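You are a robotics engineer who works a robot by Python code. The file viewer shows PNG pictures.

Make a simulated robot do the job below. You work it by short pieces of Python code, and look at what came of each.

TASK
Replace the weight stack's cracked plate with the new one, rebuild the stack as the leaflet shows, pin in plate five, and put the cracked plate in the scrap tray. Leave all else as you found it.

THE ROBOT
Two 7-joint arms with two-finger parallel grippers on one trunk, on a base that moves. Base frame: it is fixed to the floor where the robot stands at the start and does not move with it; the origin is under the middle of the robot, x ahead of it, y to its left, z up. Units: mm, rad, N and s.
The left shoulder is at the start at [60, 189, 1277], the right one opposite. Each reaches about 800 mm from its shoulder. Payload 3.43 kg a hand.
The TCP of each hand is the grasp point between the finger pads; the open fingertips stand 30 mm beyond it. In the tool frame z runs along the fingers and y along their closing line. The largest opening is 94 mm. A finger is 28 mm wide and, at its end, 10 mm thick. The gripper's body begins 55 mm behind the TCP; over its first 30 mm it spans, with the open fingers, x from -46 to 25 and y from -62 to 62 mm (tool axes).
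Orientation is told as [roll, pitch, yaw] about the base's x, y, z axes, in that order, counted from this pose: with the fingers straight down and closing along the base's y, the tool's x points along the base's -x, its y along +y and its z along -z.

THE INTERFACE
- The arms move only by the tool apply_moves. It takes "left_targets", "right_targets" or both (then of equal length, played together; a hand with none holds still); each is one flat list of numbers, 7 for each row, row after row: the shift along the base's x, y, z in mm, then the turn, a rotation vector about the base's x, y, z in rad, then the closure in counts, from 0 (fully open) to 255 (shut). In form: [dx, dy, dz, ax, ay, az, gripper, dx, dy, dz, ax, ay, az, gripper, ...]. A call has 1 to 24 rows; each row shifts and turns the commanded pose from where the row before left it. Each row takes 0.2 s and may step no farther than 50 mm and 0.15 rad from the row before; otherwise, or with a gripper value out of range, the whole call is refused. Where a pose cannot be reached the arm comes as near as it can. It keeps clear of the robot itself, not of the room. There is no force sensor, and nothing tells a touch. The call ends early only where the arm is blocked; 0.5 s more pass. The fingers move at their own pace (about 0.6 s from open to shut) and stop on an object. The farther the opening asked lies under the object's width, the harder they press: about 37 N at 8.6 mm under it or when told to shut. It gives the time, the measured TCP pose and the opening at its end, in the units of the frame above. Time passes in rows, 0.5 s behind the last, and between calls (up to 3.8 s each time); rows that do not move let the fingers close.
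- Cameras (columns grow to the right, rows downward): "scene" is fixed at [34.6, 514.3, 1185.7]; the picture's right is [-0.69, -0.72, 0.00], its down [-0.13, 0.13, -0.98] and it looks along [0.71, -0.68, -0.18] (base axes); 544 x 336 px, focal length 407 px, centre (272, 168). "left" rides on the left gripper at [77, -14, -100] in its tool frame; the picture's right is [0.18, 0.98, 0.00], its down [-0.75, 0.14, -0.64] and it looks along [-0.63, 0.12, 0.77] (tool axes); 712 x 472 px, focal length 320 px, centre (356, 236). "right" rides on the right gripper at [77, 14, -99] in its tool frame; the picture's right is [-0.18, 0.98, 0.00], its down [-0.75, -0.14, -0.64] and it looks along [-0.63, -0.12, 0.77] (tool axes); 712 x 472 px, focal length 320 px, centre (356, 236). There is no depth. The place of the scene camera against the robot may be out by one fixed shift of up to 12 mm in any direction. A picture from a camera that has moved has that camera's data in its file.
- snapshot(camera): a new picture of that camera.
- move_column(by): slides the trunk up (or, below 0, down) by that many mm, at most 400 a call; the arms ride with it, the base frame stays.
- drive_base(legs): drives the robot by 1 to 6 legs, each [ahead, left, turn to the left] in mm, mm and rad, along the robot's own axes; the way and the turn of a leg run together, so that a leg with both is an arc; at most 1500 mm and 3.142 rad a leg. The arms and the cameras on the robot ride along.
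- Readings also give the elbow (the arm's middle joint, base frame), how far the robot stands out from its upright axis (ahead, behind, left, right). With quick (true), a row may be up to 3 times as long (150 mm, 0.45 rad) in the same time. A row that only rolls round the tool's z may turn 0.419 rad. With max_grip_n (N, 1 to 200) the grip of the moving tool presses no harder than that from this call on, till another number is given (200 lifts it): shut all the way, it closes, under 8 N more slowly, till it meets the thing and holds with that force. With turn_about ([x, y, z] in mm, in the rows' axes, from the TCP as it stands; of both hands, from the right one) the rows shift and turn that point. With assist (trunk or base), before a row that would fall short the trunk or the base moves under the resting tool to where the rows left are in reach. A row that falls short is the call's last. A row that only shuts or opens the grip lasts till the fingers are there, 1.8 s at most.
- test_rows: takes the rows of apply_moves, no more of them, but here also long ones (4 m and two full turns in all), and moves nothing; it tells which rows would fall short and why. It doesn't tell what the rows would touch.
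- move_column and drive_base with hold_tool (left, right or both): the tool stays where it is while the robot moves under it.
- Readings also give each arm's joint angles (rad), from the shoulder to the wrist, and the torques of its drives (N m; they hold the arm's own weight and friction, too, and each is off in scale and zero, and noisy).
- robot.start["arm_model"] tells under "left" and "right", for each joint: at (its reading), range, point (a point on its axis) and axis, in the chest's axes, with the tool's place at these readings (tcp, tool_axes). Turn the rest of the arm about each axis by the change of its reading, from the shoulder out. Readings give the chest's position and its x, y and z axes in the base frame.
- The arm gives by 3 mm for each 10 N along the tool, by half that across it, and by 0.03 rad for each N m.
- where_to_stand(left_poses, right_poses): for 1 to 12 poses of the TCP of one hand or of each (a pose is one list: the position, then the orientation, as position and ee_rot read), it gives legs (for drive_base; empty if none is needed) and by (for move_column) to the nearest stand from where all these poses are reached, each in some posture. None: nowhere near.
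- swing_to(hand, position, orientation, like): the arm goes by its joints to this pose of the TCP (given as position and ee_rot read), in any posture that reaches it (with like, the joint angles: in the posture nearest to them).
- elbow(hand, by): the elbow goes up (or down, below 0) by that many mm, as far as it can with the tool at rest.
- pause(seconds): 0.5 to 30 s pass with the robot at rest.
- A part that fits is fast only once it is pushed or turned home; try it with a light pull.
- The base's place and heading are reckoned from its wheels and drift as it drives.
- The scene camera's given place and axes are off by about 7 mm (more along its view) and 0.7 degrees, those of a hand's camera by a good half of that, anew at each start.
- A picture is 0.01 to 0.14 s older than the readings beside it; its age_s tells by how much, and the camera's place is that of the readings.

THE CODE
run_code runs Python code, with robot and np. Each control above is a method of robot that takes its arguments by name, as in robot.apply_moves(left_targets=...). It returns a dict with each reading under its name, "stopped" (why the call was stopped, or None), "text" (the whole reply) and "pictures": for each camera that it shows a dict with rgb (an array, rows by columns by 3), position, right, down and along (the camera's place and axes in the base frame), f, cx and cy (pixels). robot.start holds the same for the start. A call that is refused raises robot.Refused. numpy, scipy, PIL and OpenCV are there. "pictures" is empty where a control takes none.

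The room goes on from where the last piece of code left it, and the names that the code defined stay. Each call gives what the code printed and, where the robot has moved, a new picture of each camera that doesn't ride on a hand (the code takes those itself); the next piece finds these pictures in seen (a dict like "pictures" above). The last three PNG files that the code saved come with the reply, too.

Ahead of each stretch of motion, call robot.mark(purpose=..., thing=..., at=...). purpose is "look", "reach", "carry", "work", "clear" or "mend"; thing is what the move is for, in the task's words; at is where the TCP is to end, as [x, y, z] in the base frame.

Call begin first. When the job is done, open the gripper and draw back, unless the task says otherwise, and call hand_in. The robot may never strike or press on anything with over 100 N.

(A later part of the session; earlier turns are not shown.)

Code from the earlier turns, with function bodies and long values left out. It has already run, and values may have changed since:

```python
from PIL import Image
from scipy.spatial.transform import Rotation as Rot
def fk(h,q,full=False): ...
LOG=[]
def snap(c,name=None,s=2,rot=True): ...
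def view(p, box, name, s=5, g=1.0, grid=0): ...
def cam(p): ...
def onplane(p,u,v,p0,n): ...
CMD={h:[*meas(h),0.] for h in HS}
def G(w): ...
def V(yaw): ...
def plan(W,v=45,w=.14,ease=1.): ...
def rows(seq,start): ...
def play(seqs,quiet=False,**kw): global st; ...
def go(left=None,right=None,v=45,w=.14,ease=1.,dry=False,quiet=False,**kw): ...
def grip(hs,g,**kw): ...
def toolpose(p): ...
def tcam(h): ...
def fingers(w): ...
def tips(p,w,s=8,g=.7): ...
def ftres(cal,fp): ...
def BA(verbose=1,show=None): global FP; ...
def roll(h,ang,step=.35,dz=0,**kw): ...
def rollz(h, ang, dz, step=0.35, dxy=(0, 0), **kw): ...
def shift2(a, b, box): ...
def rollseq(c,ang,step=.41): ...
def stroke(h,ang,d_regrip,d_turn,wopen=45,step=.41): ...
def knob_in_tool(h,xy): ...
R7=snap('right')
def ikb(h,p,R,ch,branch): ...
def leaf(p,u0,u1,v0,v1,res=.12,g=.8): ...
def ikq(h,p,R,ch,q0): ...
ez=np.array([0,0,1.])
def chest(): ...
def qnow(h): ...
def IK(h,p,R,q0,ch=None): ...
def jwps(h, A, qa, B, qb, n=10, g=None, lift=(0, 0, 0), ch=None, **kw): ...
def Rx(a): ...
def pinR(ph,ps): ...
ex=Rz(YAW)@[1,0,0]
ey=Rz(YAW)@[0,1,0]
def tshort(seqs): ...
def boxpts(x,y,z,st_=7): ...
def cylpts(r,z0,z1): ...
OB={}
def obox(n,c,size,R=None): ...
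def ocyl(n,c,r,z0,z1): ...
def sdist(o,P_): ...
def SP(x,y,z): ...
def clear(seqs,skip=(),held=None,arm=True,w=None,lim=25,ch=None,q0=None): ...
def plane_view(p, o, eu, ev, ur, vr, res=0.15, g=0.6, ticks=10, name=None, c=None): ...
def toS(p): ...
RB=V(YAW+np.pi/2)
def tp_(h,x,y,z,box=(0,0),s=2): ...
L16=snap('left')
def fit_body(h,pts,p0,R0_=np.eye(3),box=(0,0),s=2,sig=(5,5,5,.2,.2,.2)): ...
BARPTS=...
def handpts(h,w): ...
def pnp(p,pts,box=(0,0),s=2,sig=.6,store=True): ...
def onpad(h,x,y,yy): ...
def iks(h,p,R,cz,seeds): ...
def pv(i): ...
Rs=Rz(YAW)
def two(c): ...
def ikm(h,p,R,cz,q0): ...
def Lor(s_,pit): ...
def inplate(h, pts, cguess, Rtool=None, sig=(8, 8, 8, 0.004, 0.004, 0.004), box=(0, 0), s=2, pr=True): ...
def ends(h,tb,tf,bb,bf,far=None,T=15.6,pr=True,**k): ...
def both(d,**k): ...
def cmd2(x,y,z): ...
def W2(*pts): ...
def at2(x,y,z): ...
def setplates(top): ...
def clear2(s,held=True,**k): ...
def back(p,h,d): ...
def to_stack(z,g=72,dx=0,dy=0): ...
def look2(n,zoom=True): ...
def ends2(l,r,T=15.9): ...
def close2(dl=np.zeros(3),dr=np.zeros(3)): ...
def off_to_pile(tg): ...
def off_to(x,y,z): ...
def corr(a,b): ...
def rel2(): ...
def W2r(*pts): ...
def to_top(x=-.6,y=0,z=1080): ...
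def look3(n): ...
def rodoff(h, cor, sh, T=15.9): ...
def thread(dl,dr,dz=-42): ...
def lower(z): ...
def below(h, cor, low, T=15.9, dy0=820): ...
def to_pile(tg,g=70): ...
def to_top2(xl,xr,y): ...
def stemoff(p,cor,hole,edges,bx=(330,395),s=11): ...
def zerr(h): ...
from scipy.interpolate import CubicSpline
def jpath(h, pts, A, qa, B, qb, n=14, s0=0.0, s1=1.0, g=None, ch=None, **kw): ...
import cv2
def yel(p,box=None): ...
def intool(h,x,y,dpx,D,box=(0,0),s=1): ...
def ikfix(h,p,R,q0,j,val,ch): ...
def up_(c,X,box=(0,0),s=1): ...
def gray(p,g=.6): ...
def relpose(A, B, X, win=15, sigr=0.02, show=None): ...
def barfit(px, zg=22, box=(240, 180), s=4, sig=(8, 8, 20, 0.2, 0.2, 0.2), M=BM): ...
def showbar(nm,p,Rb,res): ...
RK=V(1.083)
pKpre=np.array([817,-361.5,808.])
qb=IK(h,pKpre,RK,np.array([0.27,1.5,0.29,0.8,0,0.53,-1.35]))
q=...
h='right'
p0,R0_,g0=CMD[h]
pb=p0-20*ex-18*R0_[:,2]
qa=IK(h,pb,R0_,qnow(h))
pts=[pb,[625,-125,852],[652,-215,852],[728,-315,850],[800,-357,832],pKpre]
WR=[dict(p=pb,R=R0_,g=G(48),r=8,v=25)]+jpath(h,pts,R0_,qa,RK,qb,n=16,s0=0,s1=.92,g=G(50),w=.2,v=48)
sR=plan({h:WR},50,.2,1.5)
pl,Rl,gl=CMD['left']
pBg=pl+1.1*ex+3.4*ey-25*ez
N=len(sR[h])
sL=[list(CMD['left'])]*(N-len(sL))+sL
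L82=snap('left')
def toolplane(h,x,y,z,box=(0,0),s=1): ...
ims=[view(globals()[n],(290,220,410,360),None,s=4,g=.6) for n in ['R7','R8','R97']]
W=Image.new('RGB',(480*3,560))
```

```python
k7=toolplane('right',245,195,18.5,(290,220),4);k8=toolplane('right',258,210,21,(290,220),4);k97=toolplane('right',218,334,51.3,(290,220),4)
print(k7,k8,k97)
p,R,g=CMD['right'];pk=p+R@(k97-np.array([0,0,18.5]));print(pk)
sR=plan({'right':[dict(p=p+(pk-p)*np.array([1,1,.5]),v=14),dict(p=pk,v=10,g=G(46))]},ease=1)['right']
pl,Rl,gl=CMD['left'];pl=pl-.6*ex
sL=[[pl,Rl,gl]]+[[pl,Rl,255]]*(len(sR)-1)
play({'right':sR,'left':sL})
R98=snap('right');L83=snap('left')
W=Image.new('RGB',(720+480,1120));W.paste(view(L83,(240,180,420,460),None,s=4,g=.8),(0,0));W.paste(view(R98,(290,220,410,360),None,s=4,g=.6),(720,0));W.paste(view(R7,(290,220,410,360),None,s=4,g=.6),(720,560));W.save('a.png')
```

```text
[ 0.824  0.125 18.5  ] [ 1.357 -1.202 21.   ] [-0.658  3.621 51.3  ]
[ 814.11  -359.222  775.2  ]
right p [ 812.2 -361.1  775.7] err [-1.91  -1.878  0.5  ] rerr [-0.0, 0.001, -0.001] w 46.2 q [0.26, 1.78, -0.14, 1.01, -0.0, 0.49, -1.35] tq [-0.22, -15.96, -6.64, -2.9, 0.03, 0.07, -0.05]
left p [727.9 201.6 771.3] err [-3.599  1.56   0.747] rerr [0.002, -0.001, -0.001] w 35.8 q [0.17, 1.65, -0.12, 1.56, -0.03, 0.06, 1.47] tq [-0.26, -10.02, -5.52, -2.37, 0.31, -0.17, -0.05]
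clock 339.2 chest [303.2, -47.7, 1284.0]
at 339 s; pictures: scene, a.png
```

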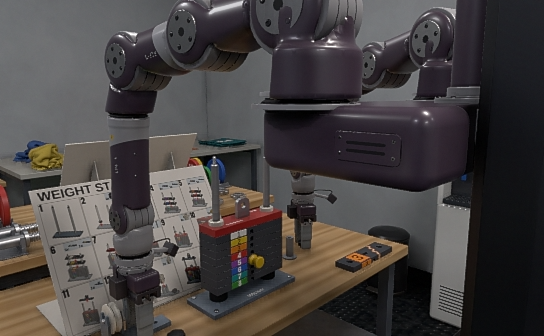

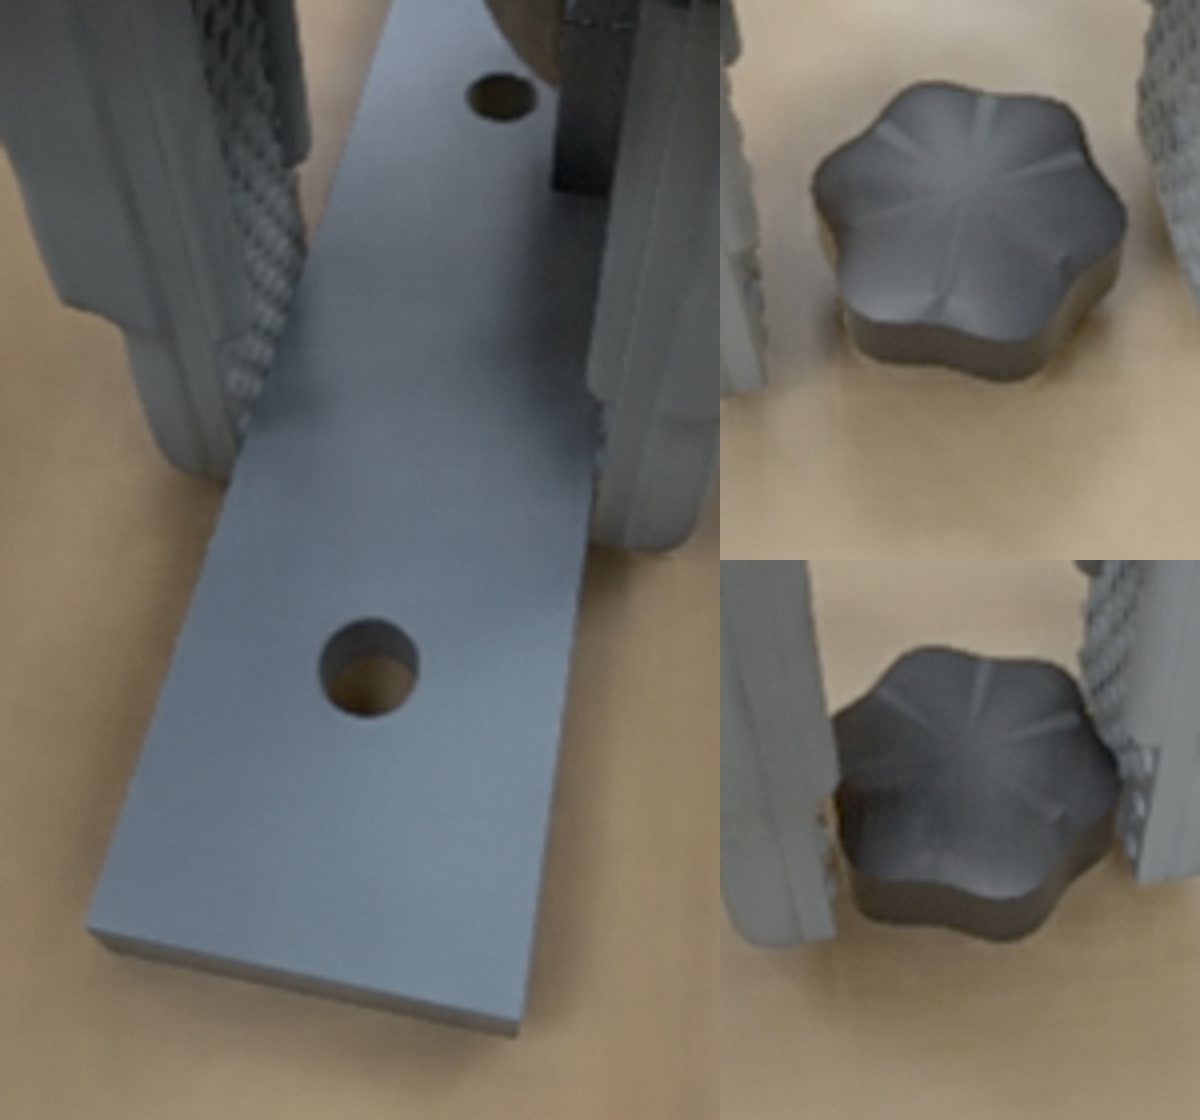

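```python
pl,Rl,gl=CMD['left']
RBt=Rot.from_rotvec(.062*ex).as_matrix()@RB
pOver=np.array([723.0,-94.0,1112.])
ptsL=np.array([pl,pl+[0,0,25],pl+[-1,-3,90],[728,170,1000],[726,120,1095],[724,30,1126],[723,-60,1124],pOver])
d=np.r_[0,np.cumsum(np.linalg.norm(np.diff(ptsL,axis=0),axis=1))];cs=CubicSpline(d/d[-1],ptsL,bc_type='natural')
WL=[dict(p=pl+[0,0,14],v=10)]+[dict(p=cs(u),R=Rot.from_rotvec(.062*ex*min(1,u*4)).as_matrix()@RB,v=26 if u<.12 else (40 if u<.9 else 24)) for u in np.linspace(.07,1,24)]
pr,Rr,gr=CMD['right'];pWait=np.array([742,-325,1115.])
WR=[dict(p=pr+[0,0,40],R=Rr,v=20,r=20,g=255,gs=100),dict(p=[770,-345,1040],R=V(2.2),r=60),dict(p=pWait,R=V(2.6))]
CMD['right'][2]=255;s=plan({'left':WL,'right':WR},40,.14,1.5);CMD['right'][2]=gr
for k in ('bar','pulley','knobR'): OB.pop(k,None)
clear({'left':s['left']},held=BARPTS,lim=30,skip=[('held','table'),('finger','table')])
clear({'right':s['right']},w=32,lim=30)
print([np.round(k[0]).tolist() for k in s['left']])
print(tshort(s))
```

```text
left 19 rows; near: {'held/rodL': (7.3, 13), 'held/rodR': (9.6, 19), 'held/leaffoot': (14.8, 1), 'held/leaflet': (15.6, 2), 'finger/rodR': (23.3, 19), 'finger/rodL': (27.0, 14), 'finger/leaffoot': (29.9, 1)} ik 0.0 [-0.6, 0.82, -0.2, 1.82, -0.07, 0.74, 2.26]
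right 19 rows; near: {'finger/table': (11.0, 1)} ik 0.0 [0.23, 0.68, -0.14, 2.02, 0.0, 0.59, -2.83]
[[731.0, 200.0, 774.0], [731.0, 200.0, 782.0], [731.0, 200.0, 804.0], [731.0, 199.0, 830.0], [730.0, 196.0, 867.0], [730.0, 191.0, 905.0], [729.0, 184.0, 943.0], [728.0, 175.0, 981.0], [728.0, 164.0, 1018.0], [727.0, 150.0, 1054.0], [726.0, 129.0, 1086.0], [725.0, 97.0, 1108.0], [725.0, 61.0, 1121.0], [724.0, 22.0, 1127.0], [723.0, -16.0, 1129.0], [723.0, -45.0, 1127.0], [723.0, -67.0, 1122.0], [723.0, -87.0, 1115.0], [723.0, -94.0, 1112.0]]
every row is in reach
at 339 s; pictures: scene
```

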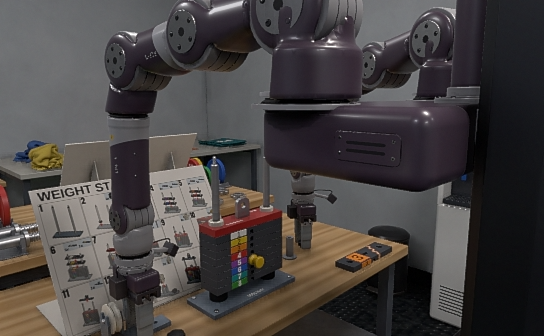

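```python
pl,Rl,gl=CMD['left'];pr,Rr,gr=CMD['right']
robot.mark(purpose='carry',thing='crossbar',at=[722.8,-92.5,1081.])
sL=plan({'left':[dict(p=pl+[0,0,14],v=9),dict(p=pl+[-.5,-1,55],R=RBt,v=18)]},ease=1)['left']
play({'left':sL,'right':[[pr,Rr,255]]*len(sL)})
R99=snap('right');L84=snap('left')
W=Image.new('RGB',(720+480,1120));W.paste(view(L84,(240,180,420,460),None,s=4,g=.8),(0,0));W.paste(view(R99,(290,220,410,360),None,s=4,g=.6),(720,0));W.paste(view(R7,(290,220,410,360),None,s=4,g=.6),(720,560));W.save('a.png')
```

```text
left p [726.6 201.4 825.9] err [-4.399  2.36   0.347] rerr [-0.002, 0.001, 0.001] w 35.8 q [0.13, 1.3, 0.22, 1.55, -0.77, 0.09, 2.24] tq [-0.61, -10.85, -6.48, -2.04, 0.05, 0.35, -0.07]
right p [ 812.1 -361.   775.5] err [-2.01  -1.778  0.3  ] rerr [0.002, 0.002, -0.002] w 31.7 q [0.27, 1.78, -0.14, 1.01, 0.01, 0.48, -1.36] tq [-0.17, -16.37, -6.27, -2.57, 0.06, -0.01, -0.05]
clock 340.9 chest [303.9, -47.3, 1283.9]
at 341 s; pictures: scene, a.png
```

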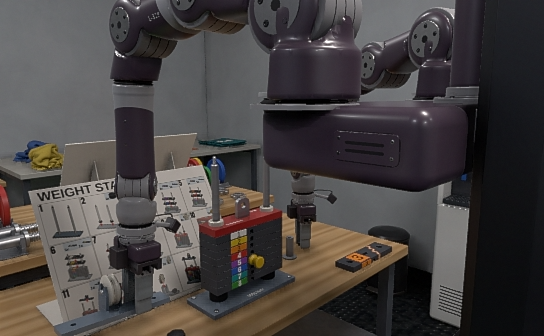

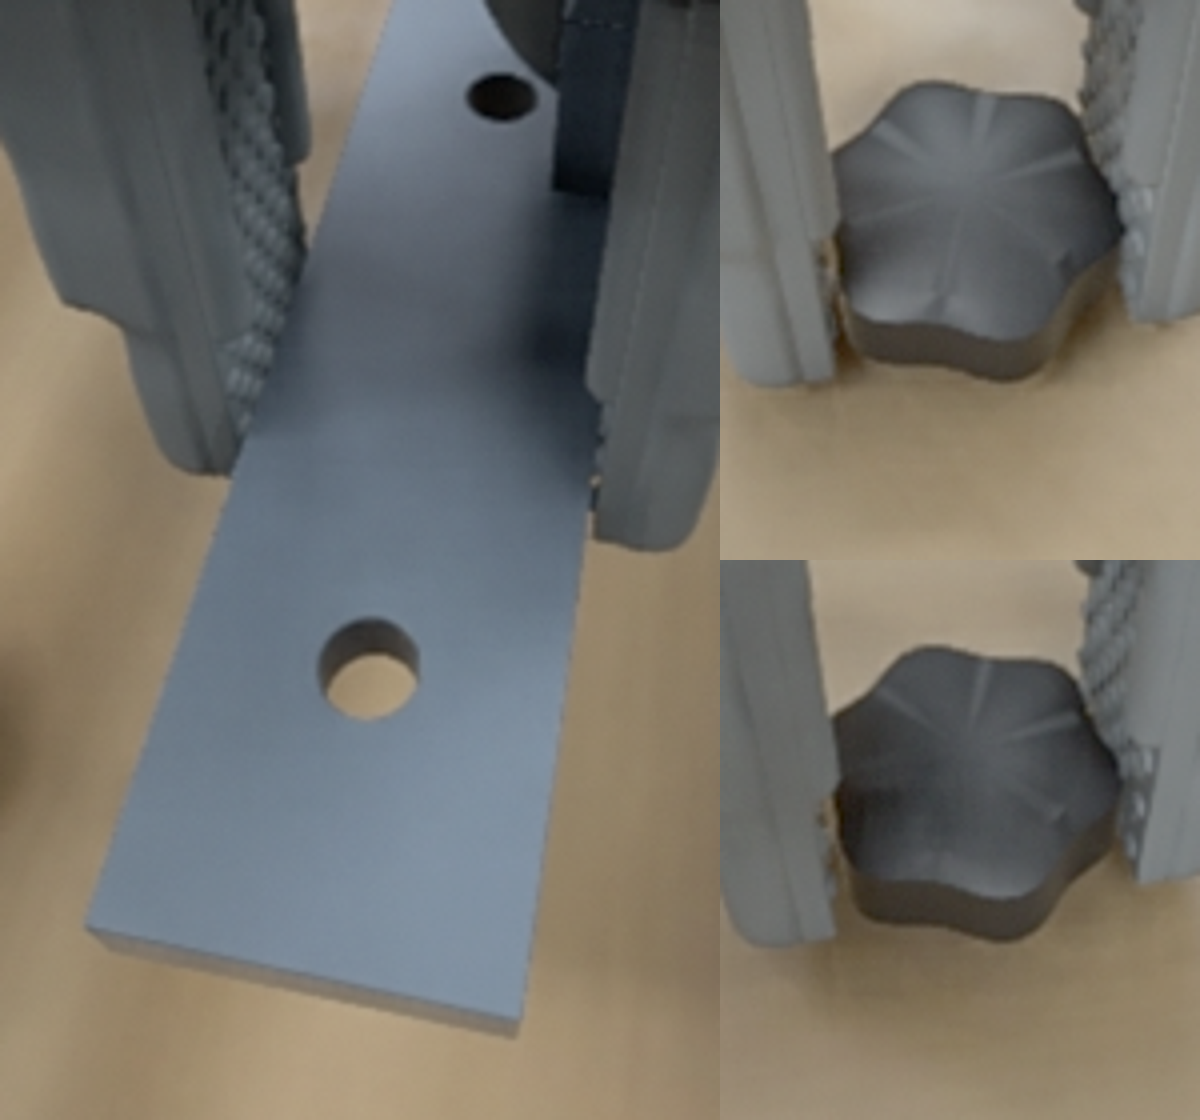

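```python
showbar('L84',*barfit([(369,668),(85,927),(520,1021),(502,98)]))
pl,Rl,gl=CMD['left'];pOver=np.array([723.0,-94.0,1113.])
ptsL=np.array([pl,pl+[-1,-3,70],[728,185,1000],[727,152,1090],[725,92,1130],[724,20,1136],[723,-55,1128],pOver])
d=np.r_[0,np.cumsum(np.linalg.norm(np.diff(ptsL,axis=0),axis=1))];cs=CubicSpline(d/d[-1],ptsL,bc_type='natural')
WL=[dict(p=cs(u),R=Rot.from_rotvec(.062*ex*max(0,1-u*2)).as_matrix()@RB,v=38 if u<.88 else 22) for u in np.linspace(.04,1,25)]
pr,Rr,gr=CMD['right']
WR=[dict(p=pr+[0,0,40],R=Rr,v=20,r=20),dict(p=[770,-345,1040],R=V(2.1),r=60),dict(p=pWait,R=V(2.5))]
s=plan({'left':WL,'right':WR},40,.14,1.5)
clear({'left':s['left']},held=BARPTS,lim=30)
clear({'right':s['right']},w=32,lim=30)
q=qnow('left')
for k in s['left'][::3]:
    q=IK('left',k[0],k[1],q);print(np.round(k[0]),np.round(q,2))
play(s)
L85=snap('left','b.png');view(L85,(240,180,420,460),'a.png',s=4,g=.8);S85=snap('scene');view(S85,(190,110,330,210),'s.png',s=8,g=.7)
```

```text
L84 TCP in bar frame [  0.245 -41.241  22.148] bar rot vs nominal (stack axes) [ 0.006 -0.003 -0.001] res 0.05
left 18 rows; near: {'held/rodL': (13.0, 18), 'held/rodR': (13.0, 18), 'finger/rodR': (23.5, 18)} ik 0.0 [-0.58, 0.81, -0.21, 1.86, 0.0, 0.68, 2.18]
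right 18 rows; near: {'finger/table': (10.9, 1)} ik 0.0 [0.23, 0.68, -0.14, 2.02, 0.0, 0.58, -2.73]
[731. 199. 837.] [ 0.12  1.31  0.14  1.61 -0.69  0.09  2.17]
[729. 192. 942.] [ 0.12  1.03  0.05  1.9  -0.23  0.15  1.71]
[ 728.  173. 1049.] [ 0.08  0.75 -0.02  2.06 -0.03  0.35  1.55]
[ 725.  102. 1126.] [-0.11  0.58 -0.1   2.1  -0.    0.56  1.71]
[ 724.   -6. 1135.] [-0.39  0.63 -0.13  2.    0.    0.64  1.99]
[ 723.  -70. 1123.] [-0.53  0.72 -0.14  1.88  0.    0.68  2.14]
left p [ 721.   -93.5 1112.5] err [-2.   0.5 -0.5] rerr [0.007, 0.006, 0.001] w 35.8 q [-0.58, 0.75, -0.14, 1.84, -0.0, 0.7, 2.19] tq [-0.96, -11.13, -7.75, -6.9, -0.18, 0.13, 0.0]
right p [ 741.9 -327.3 1113.7] err [-0.1 -2.3 -1.3] rerr [-0.004, 0.005, 0.0] w 31.7 q [0.23, 0.63, -0.08, 1.98, -0.0, 0.61, -2.73] tq [-0.09, -11.94, -5.83, -3.66, 0.01, -0.02, 0.0]
clock 344.9 chest [303.7, -48.7, 1275.9]
at 345 s; pictures: scene, b.png, a.png, s.png
```

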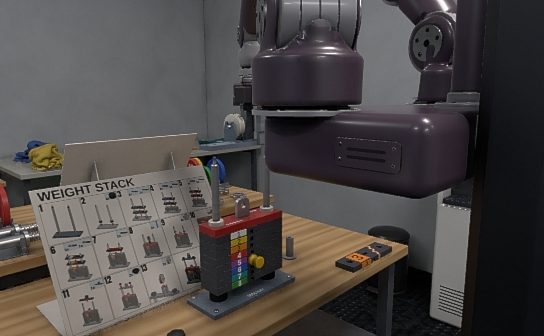

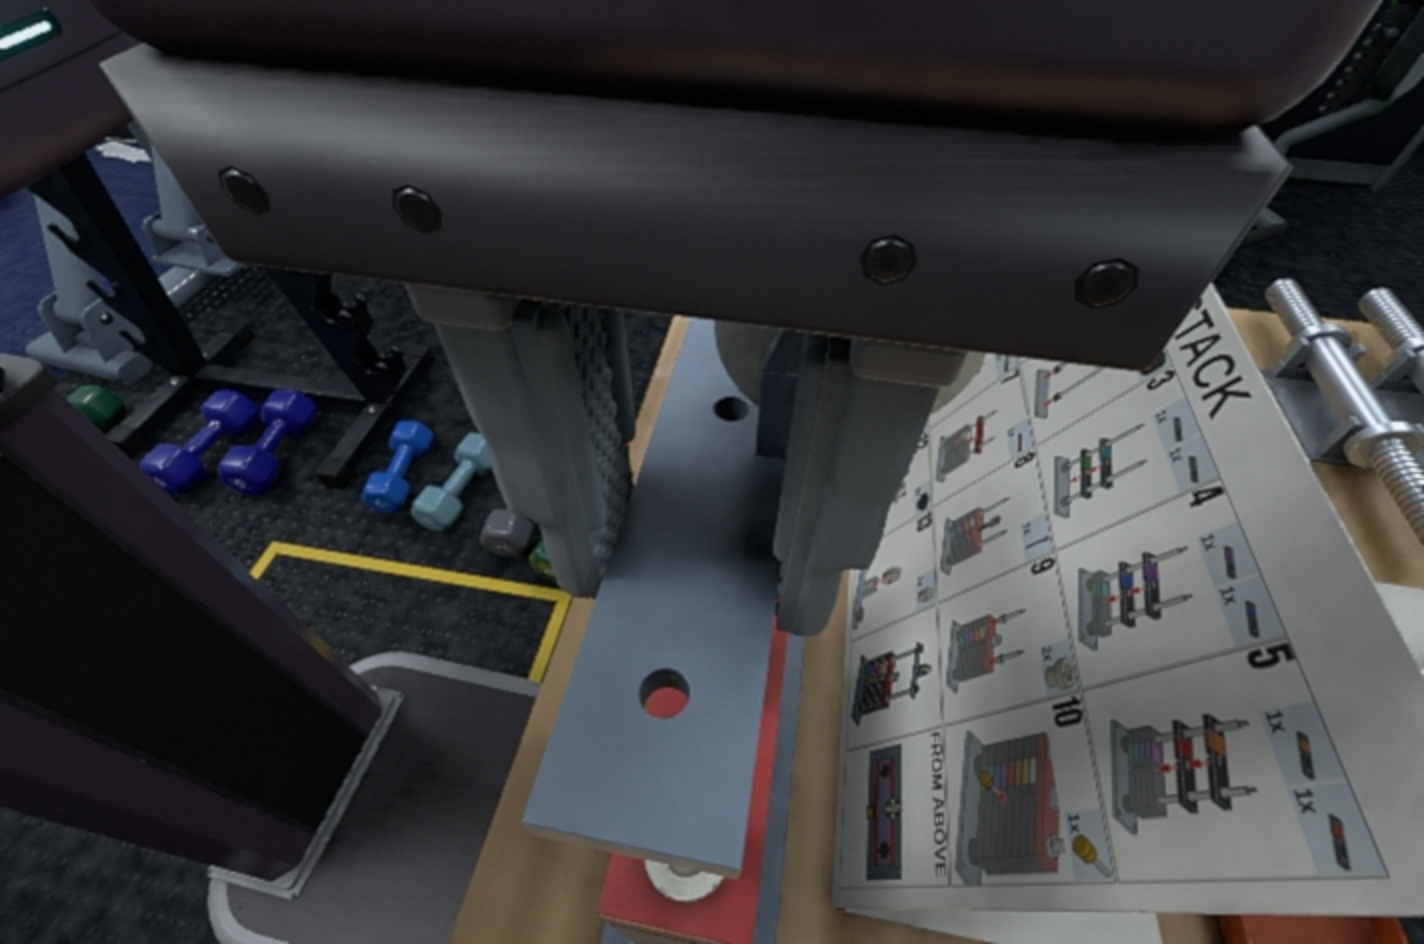

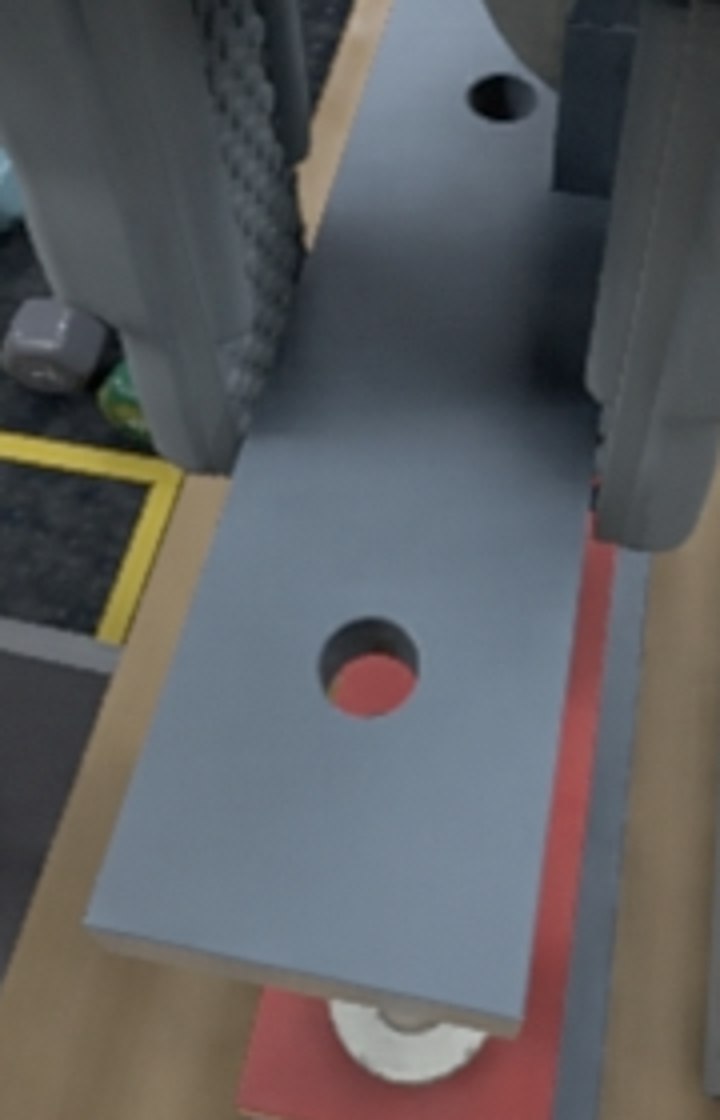

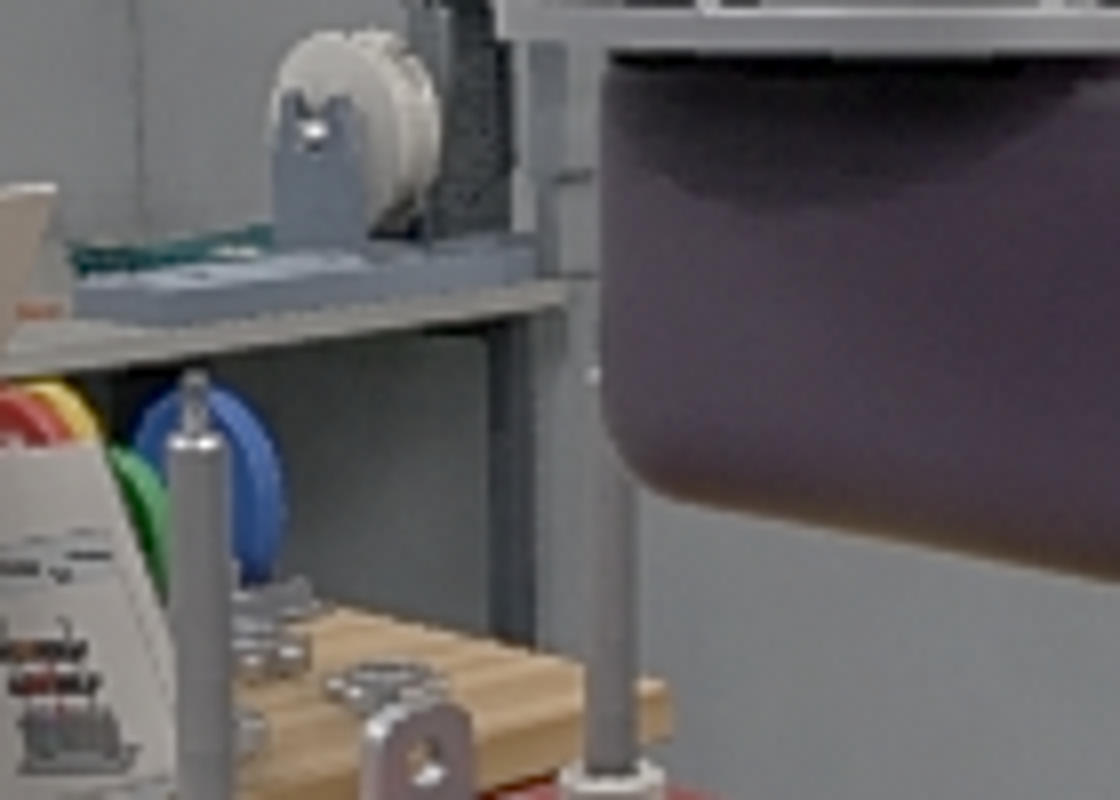

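```python
R100=snap('right','b.png')
showbar('L85',*barfit([(369,667),(85,923),(521,1018),(502,97)]))
def feats(A,polys,n=40,md=8):
    # corners in A inside polygons (upright px) lying on given planes -> 3D
    X=[];ca=cam(A);g=gray(A)
    for poly,(p0,nn) in polys:
        m=np.zeros(g.shape,np.uint8);cv2.fillPoly(m,[(np.array([712,472])-np.array(poly)).astype(np.int32)],255)
        c=cv2.goodFeaturesToTrack(g,n,.03,md,mask=m)
        if c is not None: X+=[onplane(ca,u+.5,v+.5,p0,nn) for u,v in c[:,0]]
    return np.array(X)
lf=OB['leaflet']
XL=feats(L16,[([(445,300),(480,200),(580,190),(690,430),(440,440)],(lf[1],lf[3][:,2]))],n=60)
p16,Rl16=toolpose(L16)
for n in ('L15','L17','L85'):
    p,R=relpose(L16,globals()[n],XL,win=13);print(n,p-p16,Rot.from_matrix(R@Rl16.T).as_rotvec(),'reading',globals()[n]['tcp']-L16['tcp'],globals()[n]['rpy']-L16['rpy'])
ims=[view(globals()[n],(240,380,440,472),None,s=7,g=.8) for n in ['L17','L85']]
W=Image.new('RGB',(1400,644*2))
for i,im in enumerate(ims): W.paste(im,(0,644*i))
W.save('a.png')
```

```text
L85 TCP in bar frame [ -0.289 -41.467  22.246] bar rot vs nominal (stack axes) [ 0.006  0.023 -0.   ] res 0.24
res [ 0.3  0.2 12.8  0.1  0.   0.  48.8 43.1  0.1  0.1  0.   0.1  0.   0.1  0.   0.1  0.2  0.1  0.1  0.3  0.4  0.1  0.1  0.1  0.1  0.1  0.   0.   0.1  0.1  0.   0.   0.   0.1  0.1  0.2  0.   0.3  0.1
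  0.1  0.2  0.2  0.1  0.1  0.1  0.1  0.1  0.   0.1  0.2  0.   0.1  0.   0.1  0.4 20.5  0.2  0.1  0.1  0. ]
L15 [-0.563  0.609 -0.265] [0.003 0.003 0.001] reading [-1.5  0.4 -2.8] [ 0.003 -0.003  0.002]
res [ 0.5  0.1  0.3  0.3  0.1  0.2  0.3  0.6  0.3  0.2  0.3  0.3  0.3  0.1  0.3  0.3  0.3  0.3  0.4  0.2  0.2  0.1  0.3  0.4  0.2  0.2  0.4  0.2  0.2  0.2  0.3  0.3  0.2  0.2  0.2  0.2  0.1  0.4  0.3
  0.1  0.2  0.2  0.5  0.5  0.3  0.3  0.3  0.3  0.5  0.3  0.2  0.   0.2  0.3  0.4  0.2  5.7  0.4  8.2 13.8]
L17 [ 0.01   0.271 22.539] [-0.007  0.003  0.002] reading [-2.2  0.2 22.1] [0.    0.009 0.   ]
res [ 0.3  0.2  0.2  0.3  0.1  0.1  0.1  0.2  0.1  0.2  0.3  0.1  0.4  0.3  0.3  0.5  0.2  0.2  0.2  0.1  0.1  0.   0.   0.3  0.2  0.3  0.4  0.3  0.2  0.2  0.3  0.3  0.3  0.2  0.1  0.2  0.3  0.2  0.1
  0.1  0.2  0.3  0.4  0.1  0.2  0.1  0.2  0.2  0.1  0.1  0.2  0.2  0.2  0.3  0.   0.2  0.5  0.2  6.5 10.7]
L85 [ 0.566 -1.7   29.522] [ 0.003  0.005 -0.002] reading [ 0.5 -1.9 29.5] [ 0.006 -0.005  0.   ]
at 345 s; pictures: b.png, a.png
```

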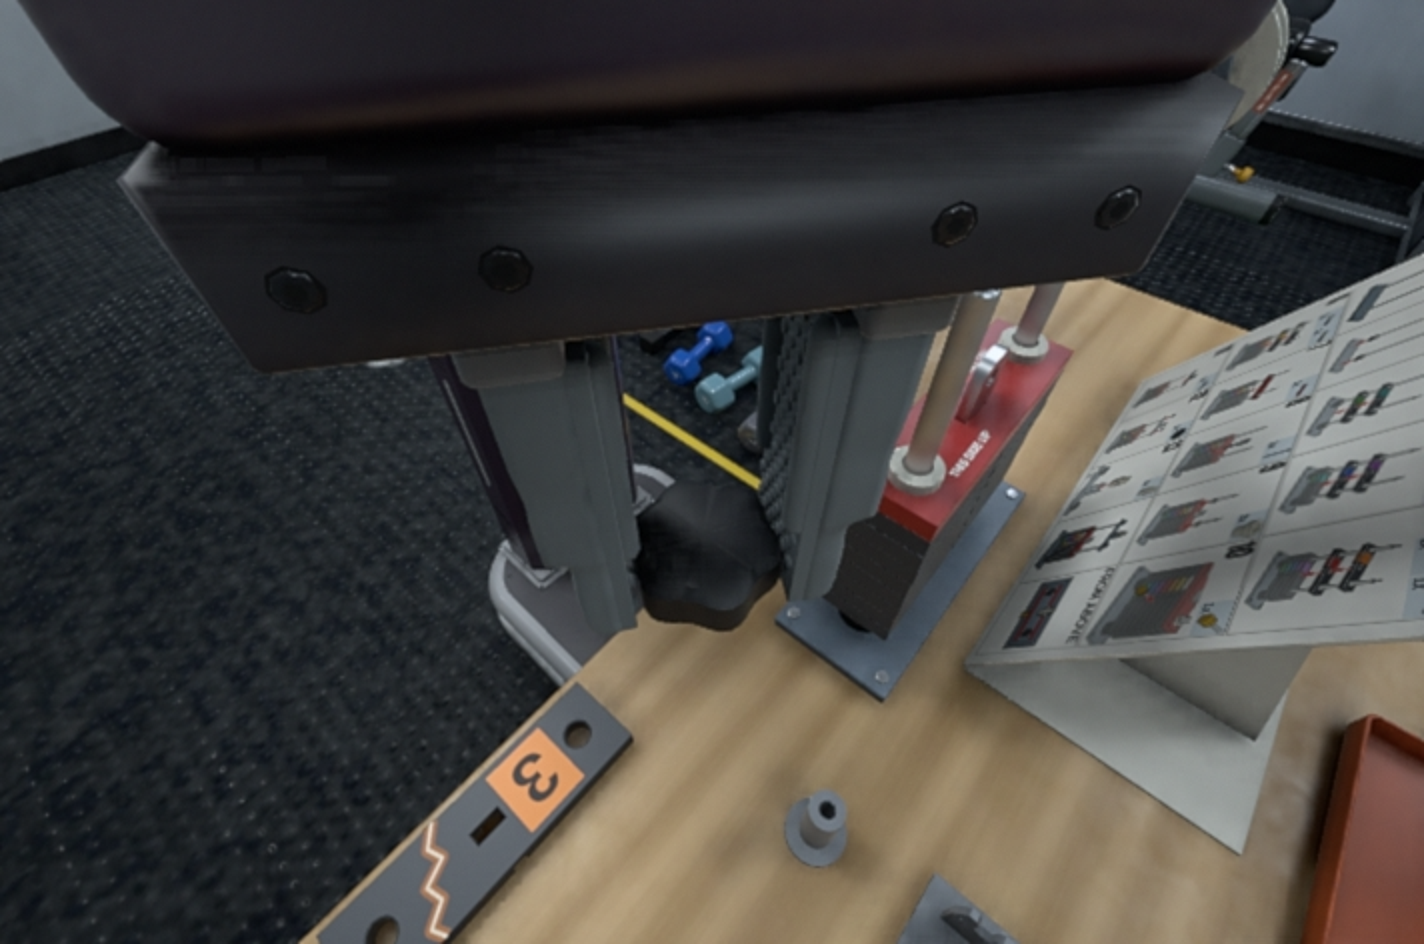

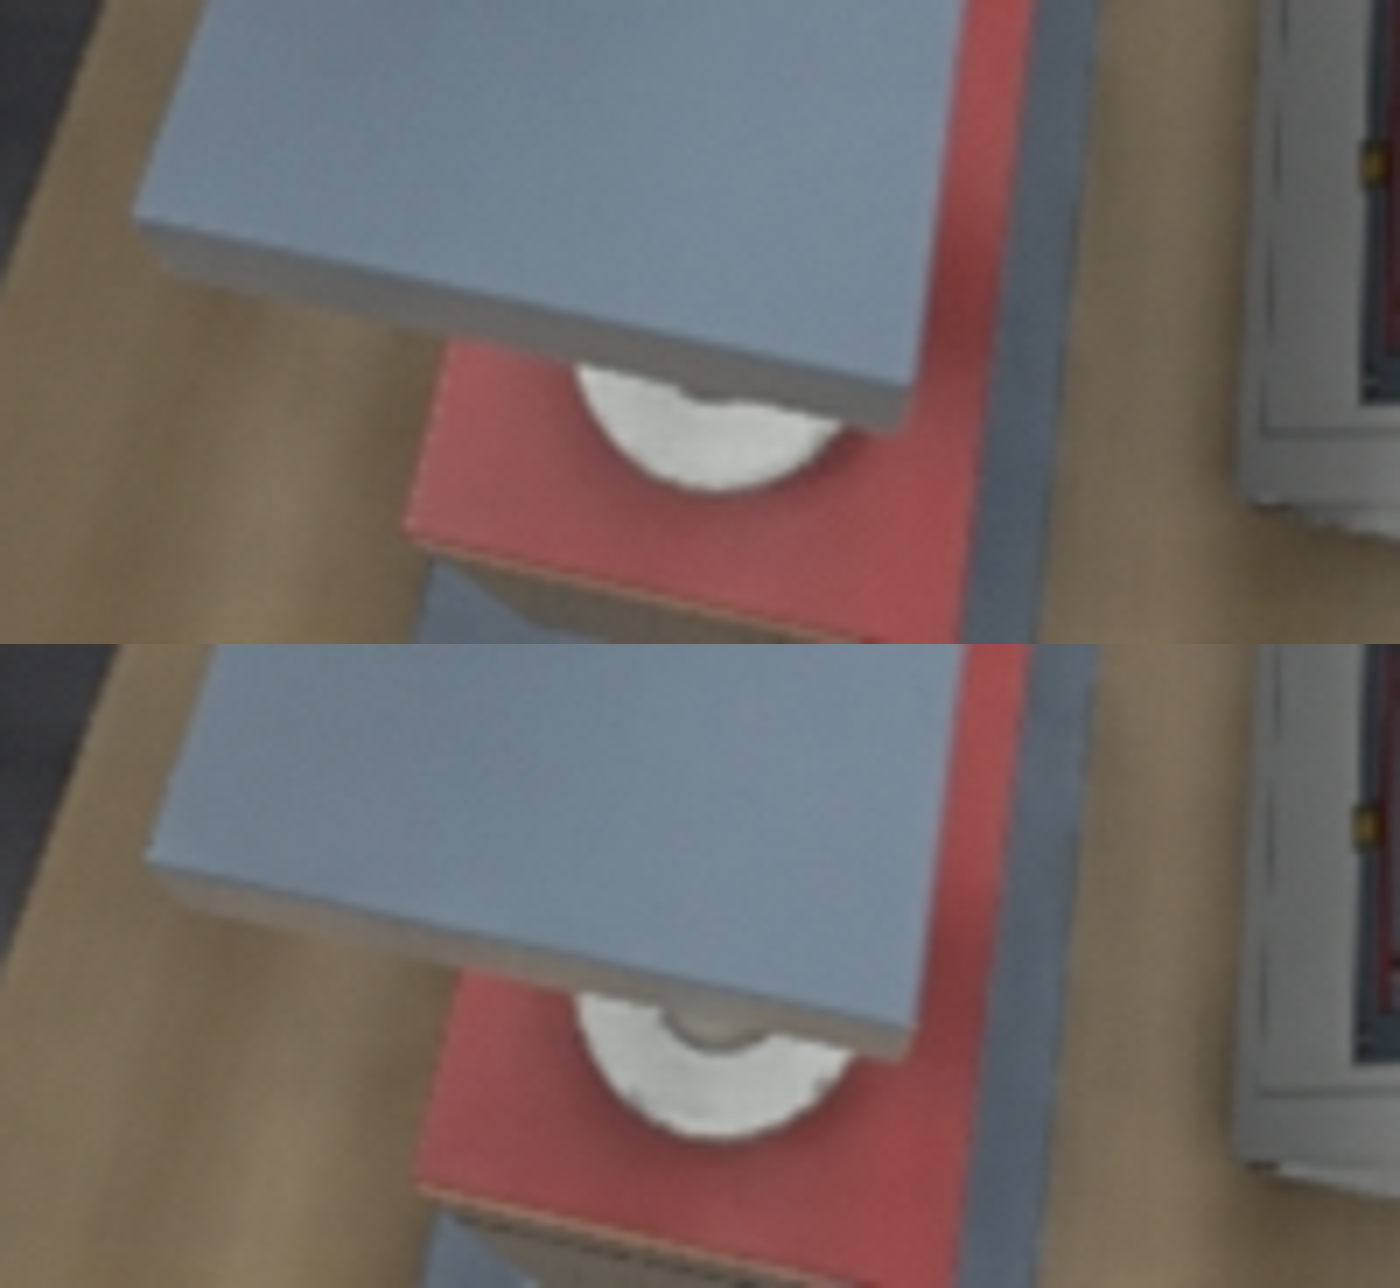

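```python
s16=toolplane('left',364,651,16.3,(240,180),4);h16=toolplane('left',370,678,22.4,(240,180),4);hn=toolplane('left',369,667,22.2,(240,180),4)
print(s16,h16,hn)
p85,R85_=relpose(L16,L85,XL,win=13)
stud=p16+Rl16@s16;hole=p85+R85_@hn;print(stud,hole,stud-hole)
pl,Rl,gl=CMD['left'];dxy=(stud-hole)*np.array([1,1,0])
Rn=Rot.from_rotvec([-.004,-.004,.002]).as_matrix()@Rl
pn=pl+Rl@hn+dxy-9.5*ez-Rn@hn
go(left=[dict(p=pn,R=Rn,v=6)],ease=.6)
L86=snap('left');p86,R86_=relpose(L16,L86,XL,win=13);print(p86-p16,Rot.from_matrix(R86_@Rl16.T).as_rotvec(),stud-(p86+R86_@hn))
ims=[view(globals()[n],(307,322,357,372),None,s=14,g=.7) for n in ['L16','L86']]
W=Image.new('RGB',(1400,700))
for i,im in enumerate(ims): W.paste(im,(700*i,0))
W.save('a.png')
S86=snap('scene');view(S86,(190,120,290,190),'s.png',s=11,g=.7)
```

```text
[34.349  0.212 16.3  ] [34.492 -0.056 22.4  ] [33.586  0.239 22.2  ]
res [ 0.3  0.2  0.2  0.3  0.1  0.1  0.1  0.2  0.1  0.2  0.3  0.1  0.4  0.3  0.3  0.5  0.2  0.2  0.2  0.1  0.1  0.   0.   0.3  0.2  0.3  0.4  0.3  0.2  0.2  0.3  0.3  0.3  0.2  0.1  0.2  0.3  0.2  0.1
  0.1  0.2  0.3  0.4  0.1  0.2  0.1  0.2  0.2  0.1  0.1  0.2  0.2  0.2  0.3  0.   0.2  0.5  0.2  6.5 10.7]
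[ 723.365 -126.087 1066.012] [ 723.719 -126.946 1089.515] [ -0.354   0.859 -23.503]
left p [ 717.6  -90.5 1103.8] err [-4.89   2.554  0.438] rerr [0.004, 0.002, -0.002] w 35.8 q [-0.58, 0.75, -0.12, 1.85, -0.0, 0.66, 2.19] tq [-0.75, -10.51, -7.55, -7.21, -0.19, 0.04, -0.01]
clock 346.6 chest [303.5, -48.6, 1275.9]
res [0.1 0.3 0.1 0.2 0.2 0.2 0.1 0.2 0.3 0.1 0.1 0.2 0.5 0.2 0.2 0.4 0.2 0.3 0.1 0.2 0.  0.  0.1 0.2 0.3 0.1 0.3 0.1 0.2 0.1 0.1 0.2 0.2 0.2 0.1 0.2 0.2 0.1 0.1 0.1 0.1 0.3 0.1 0.  0.1 0.1 0.1 0.1 0.1
 0.3 0.2 0.1 0.2 0.4 0.3 0.2 0.4 0.1 0.7 0.3]
[-0.848  0.778 20.833] [ 0.002 -0.002 -0.002] [  0.91   -1.576 -14.884]
at 347 s; pictures: scene, a.png, s.png
```

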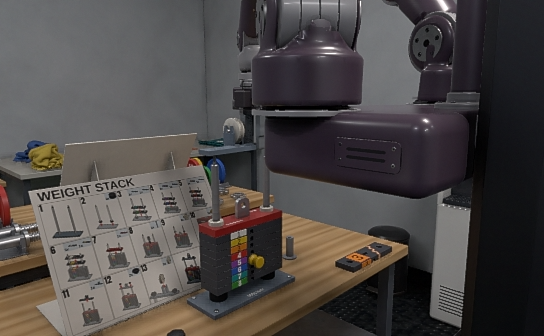

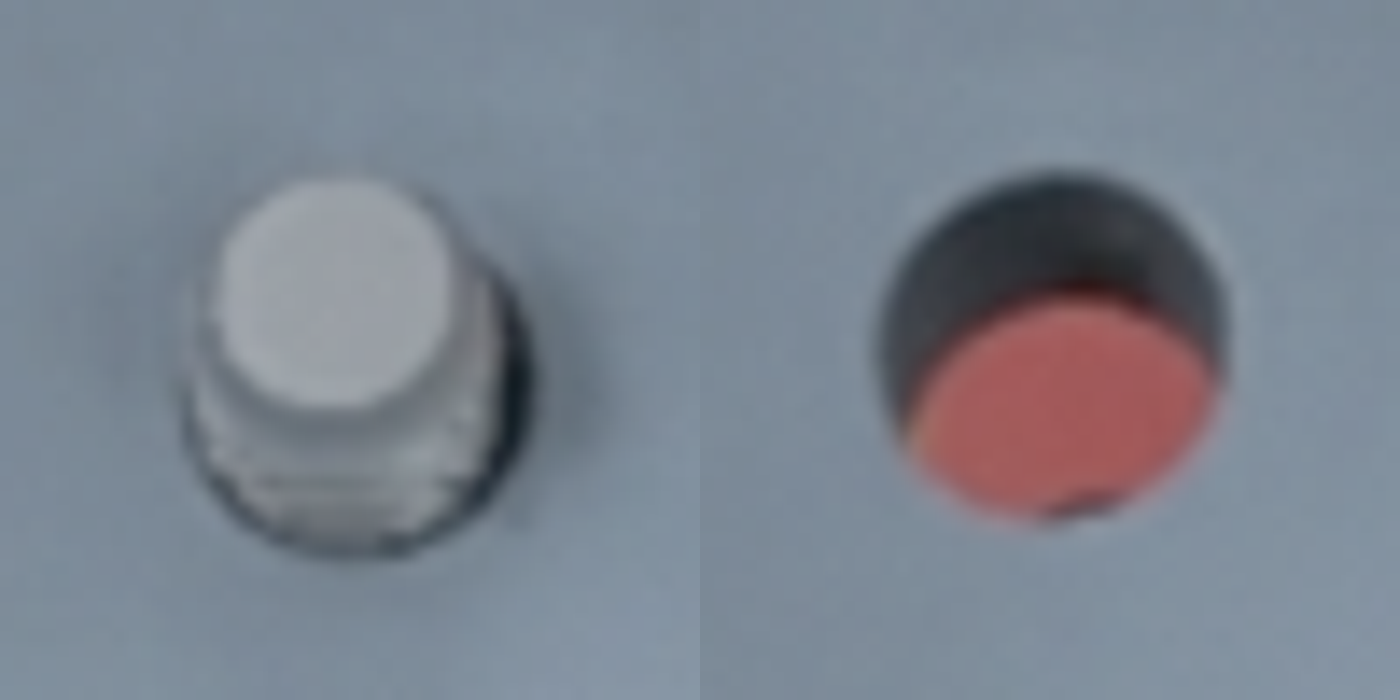

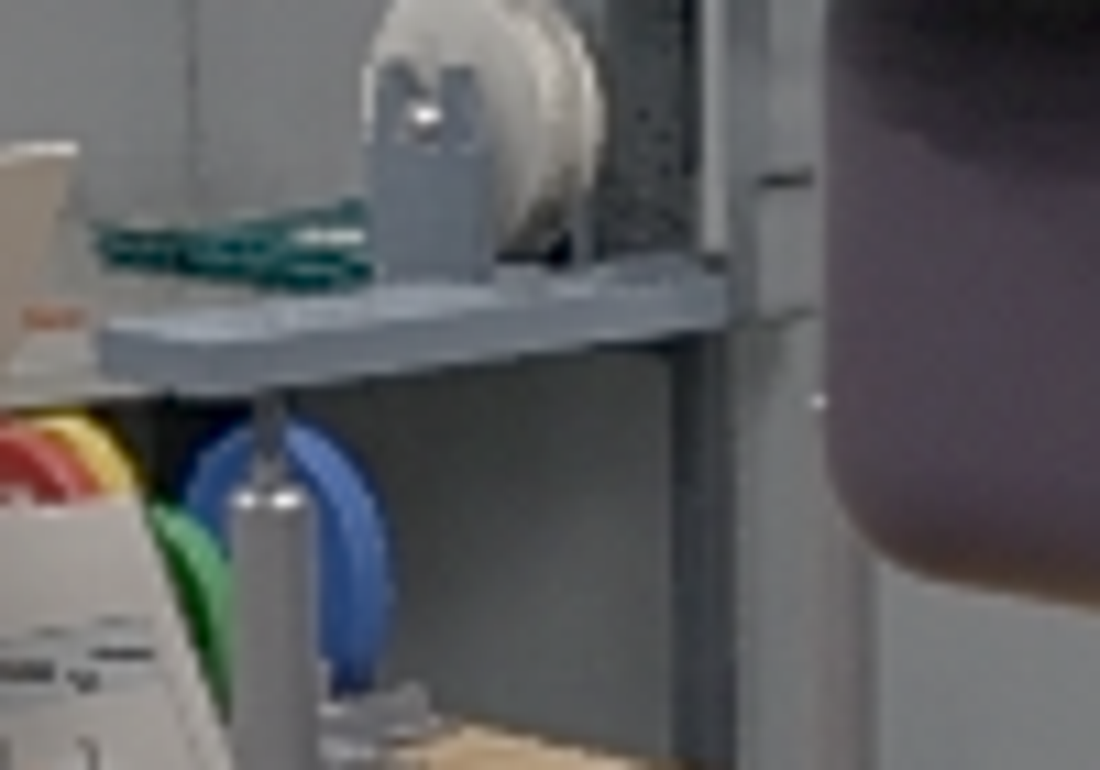

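```python
print('far edge of stud in tool',toolplane('left',385,492,37.5,(307,322),14),'hole',toolplane('left',352,347,22.2,(307,322),14))
pl,Rl,gl=CMD['left']
Rn=Rot.from_rotvec([0,0,.002]).as_matrix()@Rl
pn=pl+Rl@hn+np.array([.7,-1.3,-1.8])-Rn@hn
go(left=[dict(p=pn,R=Rn,v=3)],ease=.3)
L87=snap('left');p87,R87_=relpose(L16,L87,XL,win=13);print(p87-p16,Rot.from_matrix(R87_@Rl16.T).as_rotvec(),stud-(p87+R87_@hn))
ims=[view(globals()[n],(307,322,357,372),None,s=14,g=.7) for n in ['L86','L87']]
W=Image.new('RGB',(1400,700))
for i,im in enumerate(ims): W.paste(im,(700*i,0))
W.save('a.png')
```

```text
far edge of stud in tool [32.221  0.396 37.5  ] hole [33.606  0.275 22.2  ]
left p [ 720.   -92.  1103.2] err [-3.123  2.356  1.638] rerr [0.006, 0.002, -0.004] w 35.8 q [-0.58, 0.76, -0.12, 1.84, -0.0, 0.66, 2.19] tq [-0.44, -10.87, -7.82, -6.81, -0.16, 0.07, -0.01]
clock 347.1 chest [303.6, -48.8, 1275.9]
res [0.2 0.2 0.1 0.2 0.3 0.2 0.  0.1 0.2 0.2 0.1 0.2 0.2 0.3 0.2 0.4 0.3 0.2 0.2 0.2 0.1 0.1 0.1 0.3 0.2 0.1 0.3 0.2 0.1 0.1 0.1 0.2 0.1 0.2 0.1 0.2 0.2 0.1 0.1 0.1 0.2 0.3 0.2 0.  0.1 0.1 0.1 0.1 0.1
 0.3 0.1 0.1 0.2 0.4 0.3 0.1 0.3 0.  0.5 0.3]
[-0.288 -0.208 19.421] [ 0.002 -0.001 -0.003] [  0.386  -0.593 -13.467]
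at 347 s; pictures: scene, a.png
```

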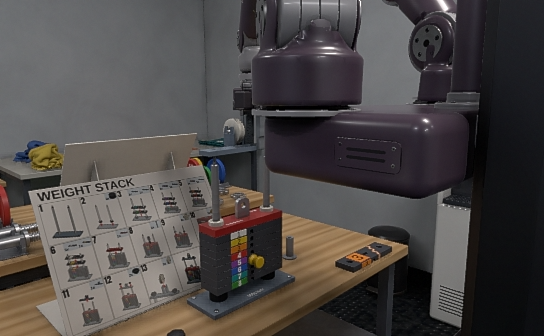

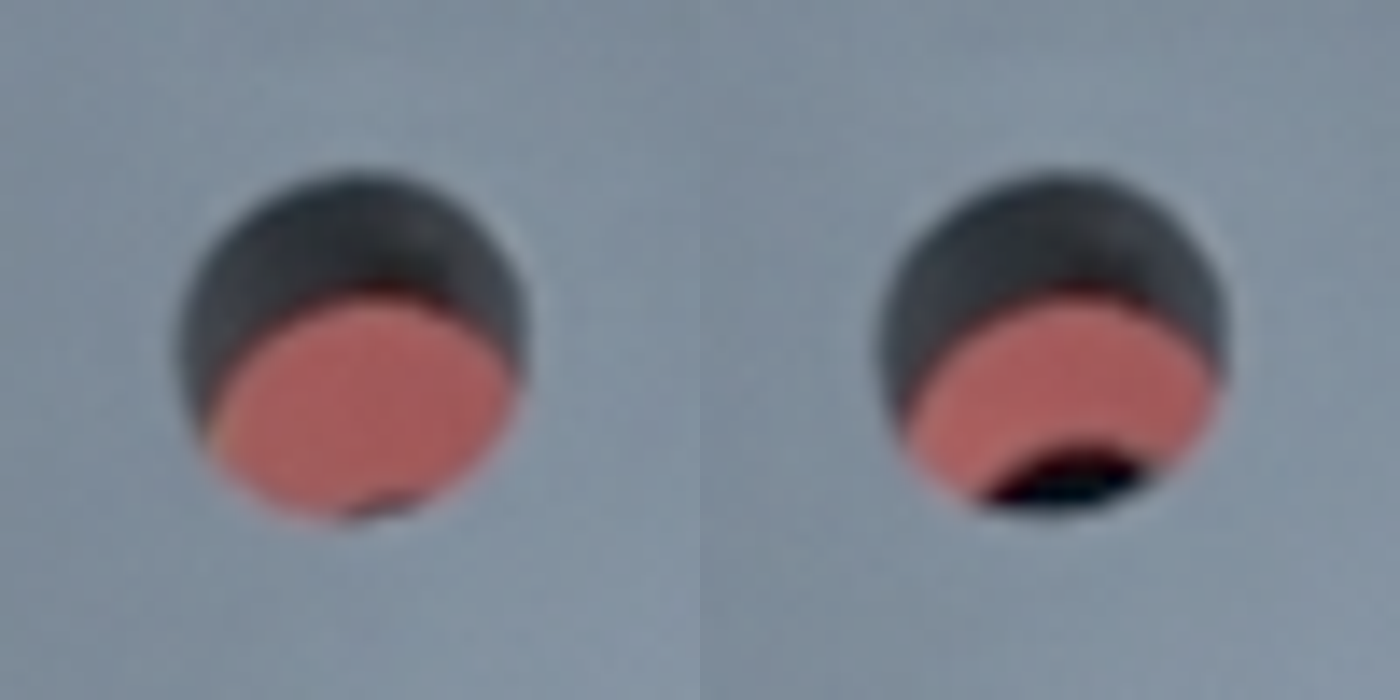

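```python
pl,Rl,gl=CMD['left']
go(left=[dict(p=pl+[.2,-.6,-2],v=2),dict(p=pl+[.3,-.7,-9],v=3.5)],ease=.3)
L88=snap('left');p88,R88_=relpose(L16,L88,XL,win=13);print(p88-p16,Rot.from_matrix(R88_@Rl16.T).as_rotvec(),stud-(p88+R88_@hn))
view(L88,(240,180,420,460),'a.png',s=4,g=.8)
S88=snap('scene');view(S88,(190,120,290,190),'s.png',s=11,g=.7)
```

```text
left p [ 720.   -92.5 1092.6] err [-3.423  2.556  0.038] rerr [0.006, 0.002, -0.004] w 35.8 q [-0.58, 0.77, -0.11, 1.84, -0.01, 0.64, 2.19] tq [-0.05, -10.97, -7.75, -6.65, -0.07, 0.06, -0.06]
clock 348.2 chest [303.6, -48.7, 1275.9]
res [0.  0.1 0.  0.2 0.1 0.1 0.1 0.1 0.2 0.1 0.1 0.1 0.1 0.1 0.1 0.2 0.1 0.2 0.1 0.1 0.3 0.  0.1 0.2 0.1 0.2 0.2 0.2 0.1 0.3 0.1 0.1 0.1 0.1 0.  0.1 0.2 0.2 0.1 0.1 0.1 0.2 0.1 0.1 0.1 0.1 0.1 0.  0.1
 0.  0.1 0.1 0.1 0.2 0.1 0.1 0.3 0.1 0.3 0.1]
[-0.276 -1.371 10.554] [ 0.002 -0.002 -0.002] [ 0.358  0.572 -4.603]
at 348 s; pictures: scene, a.png, s.png
```

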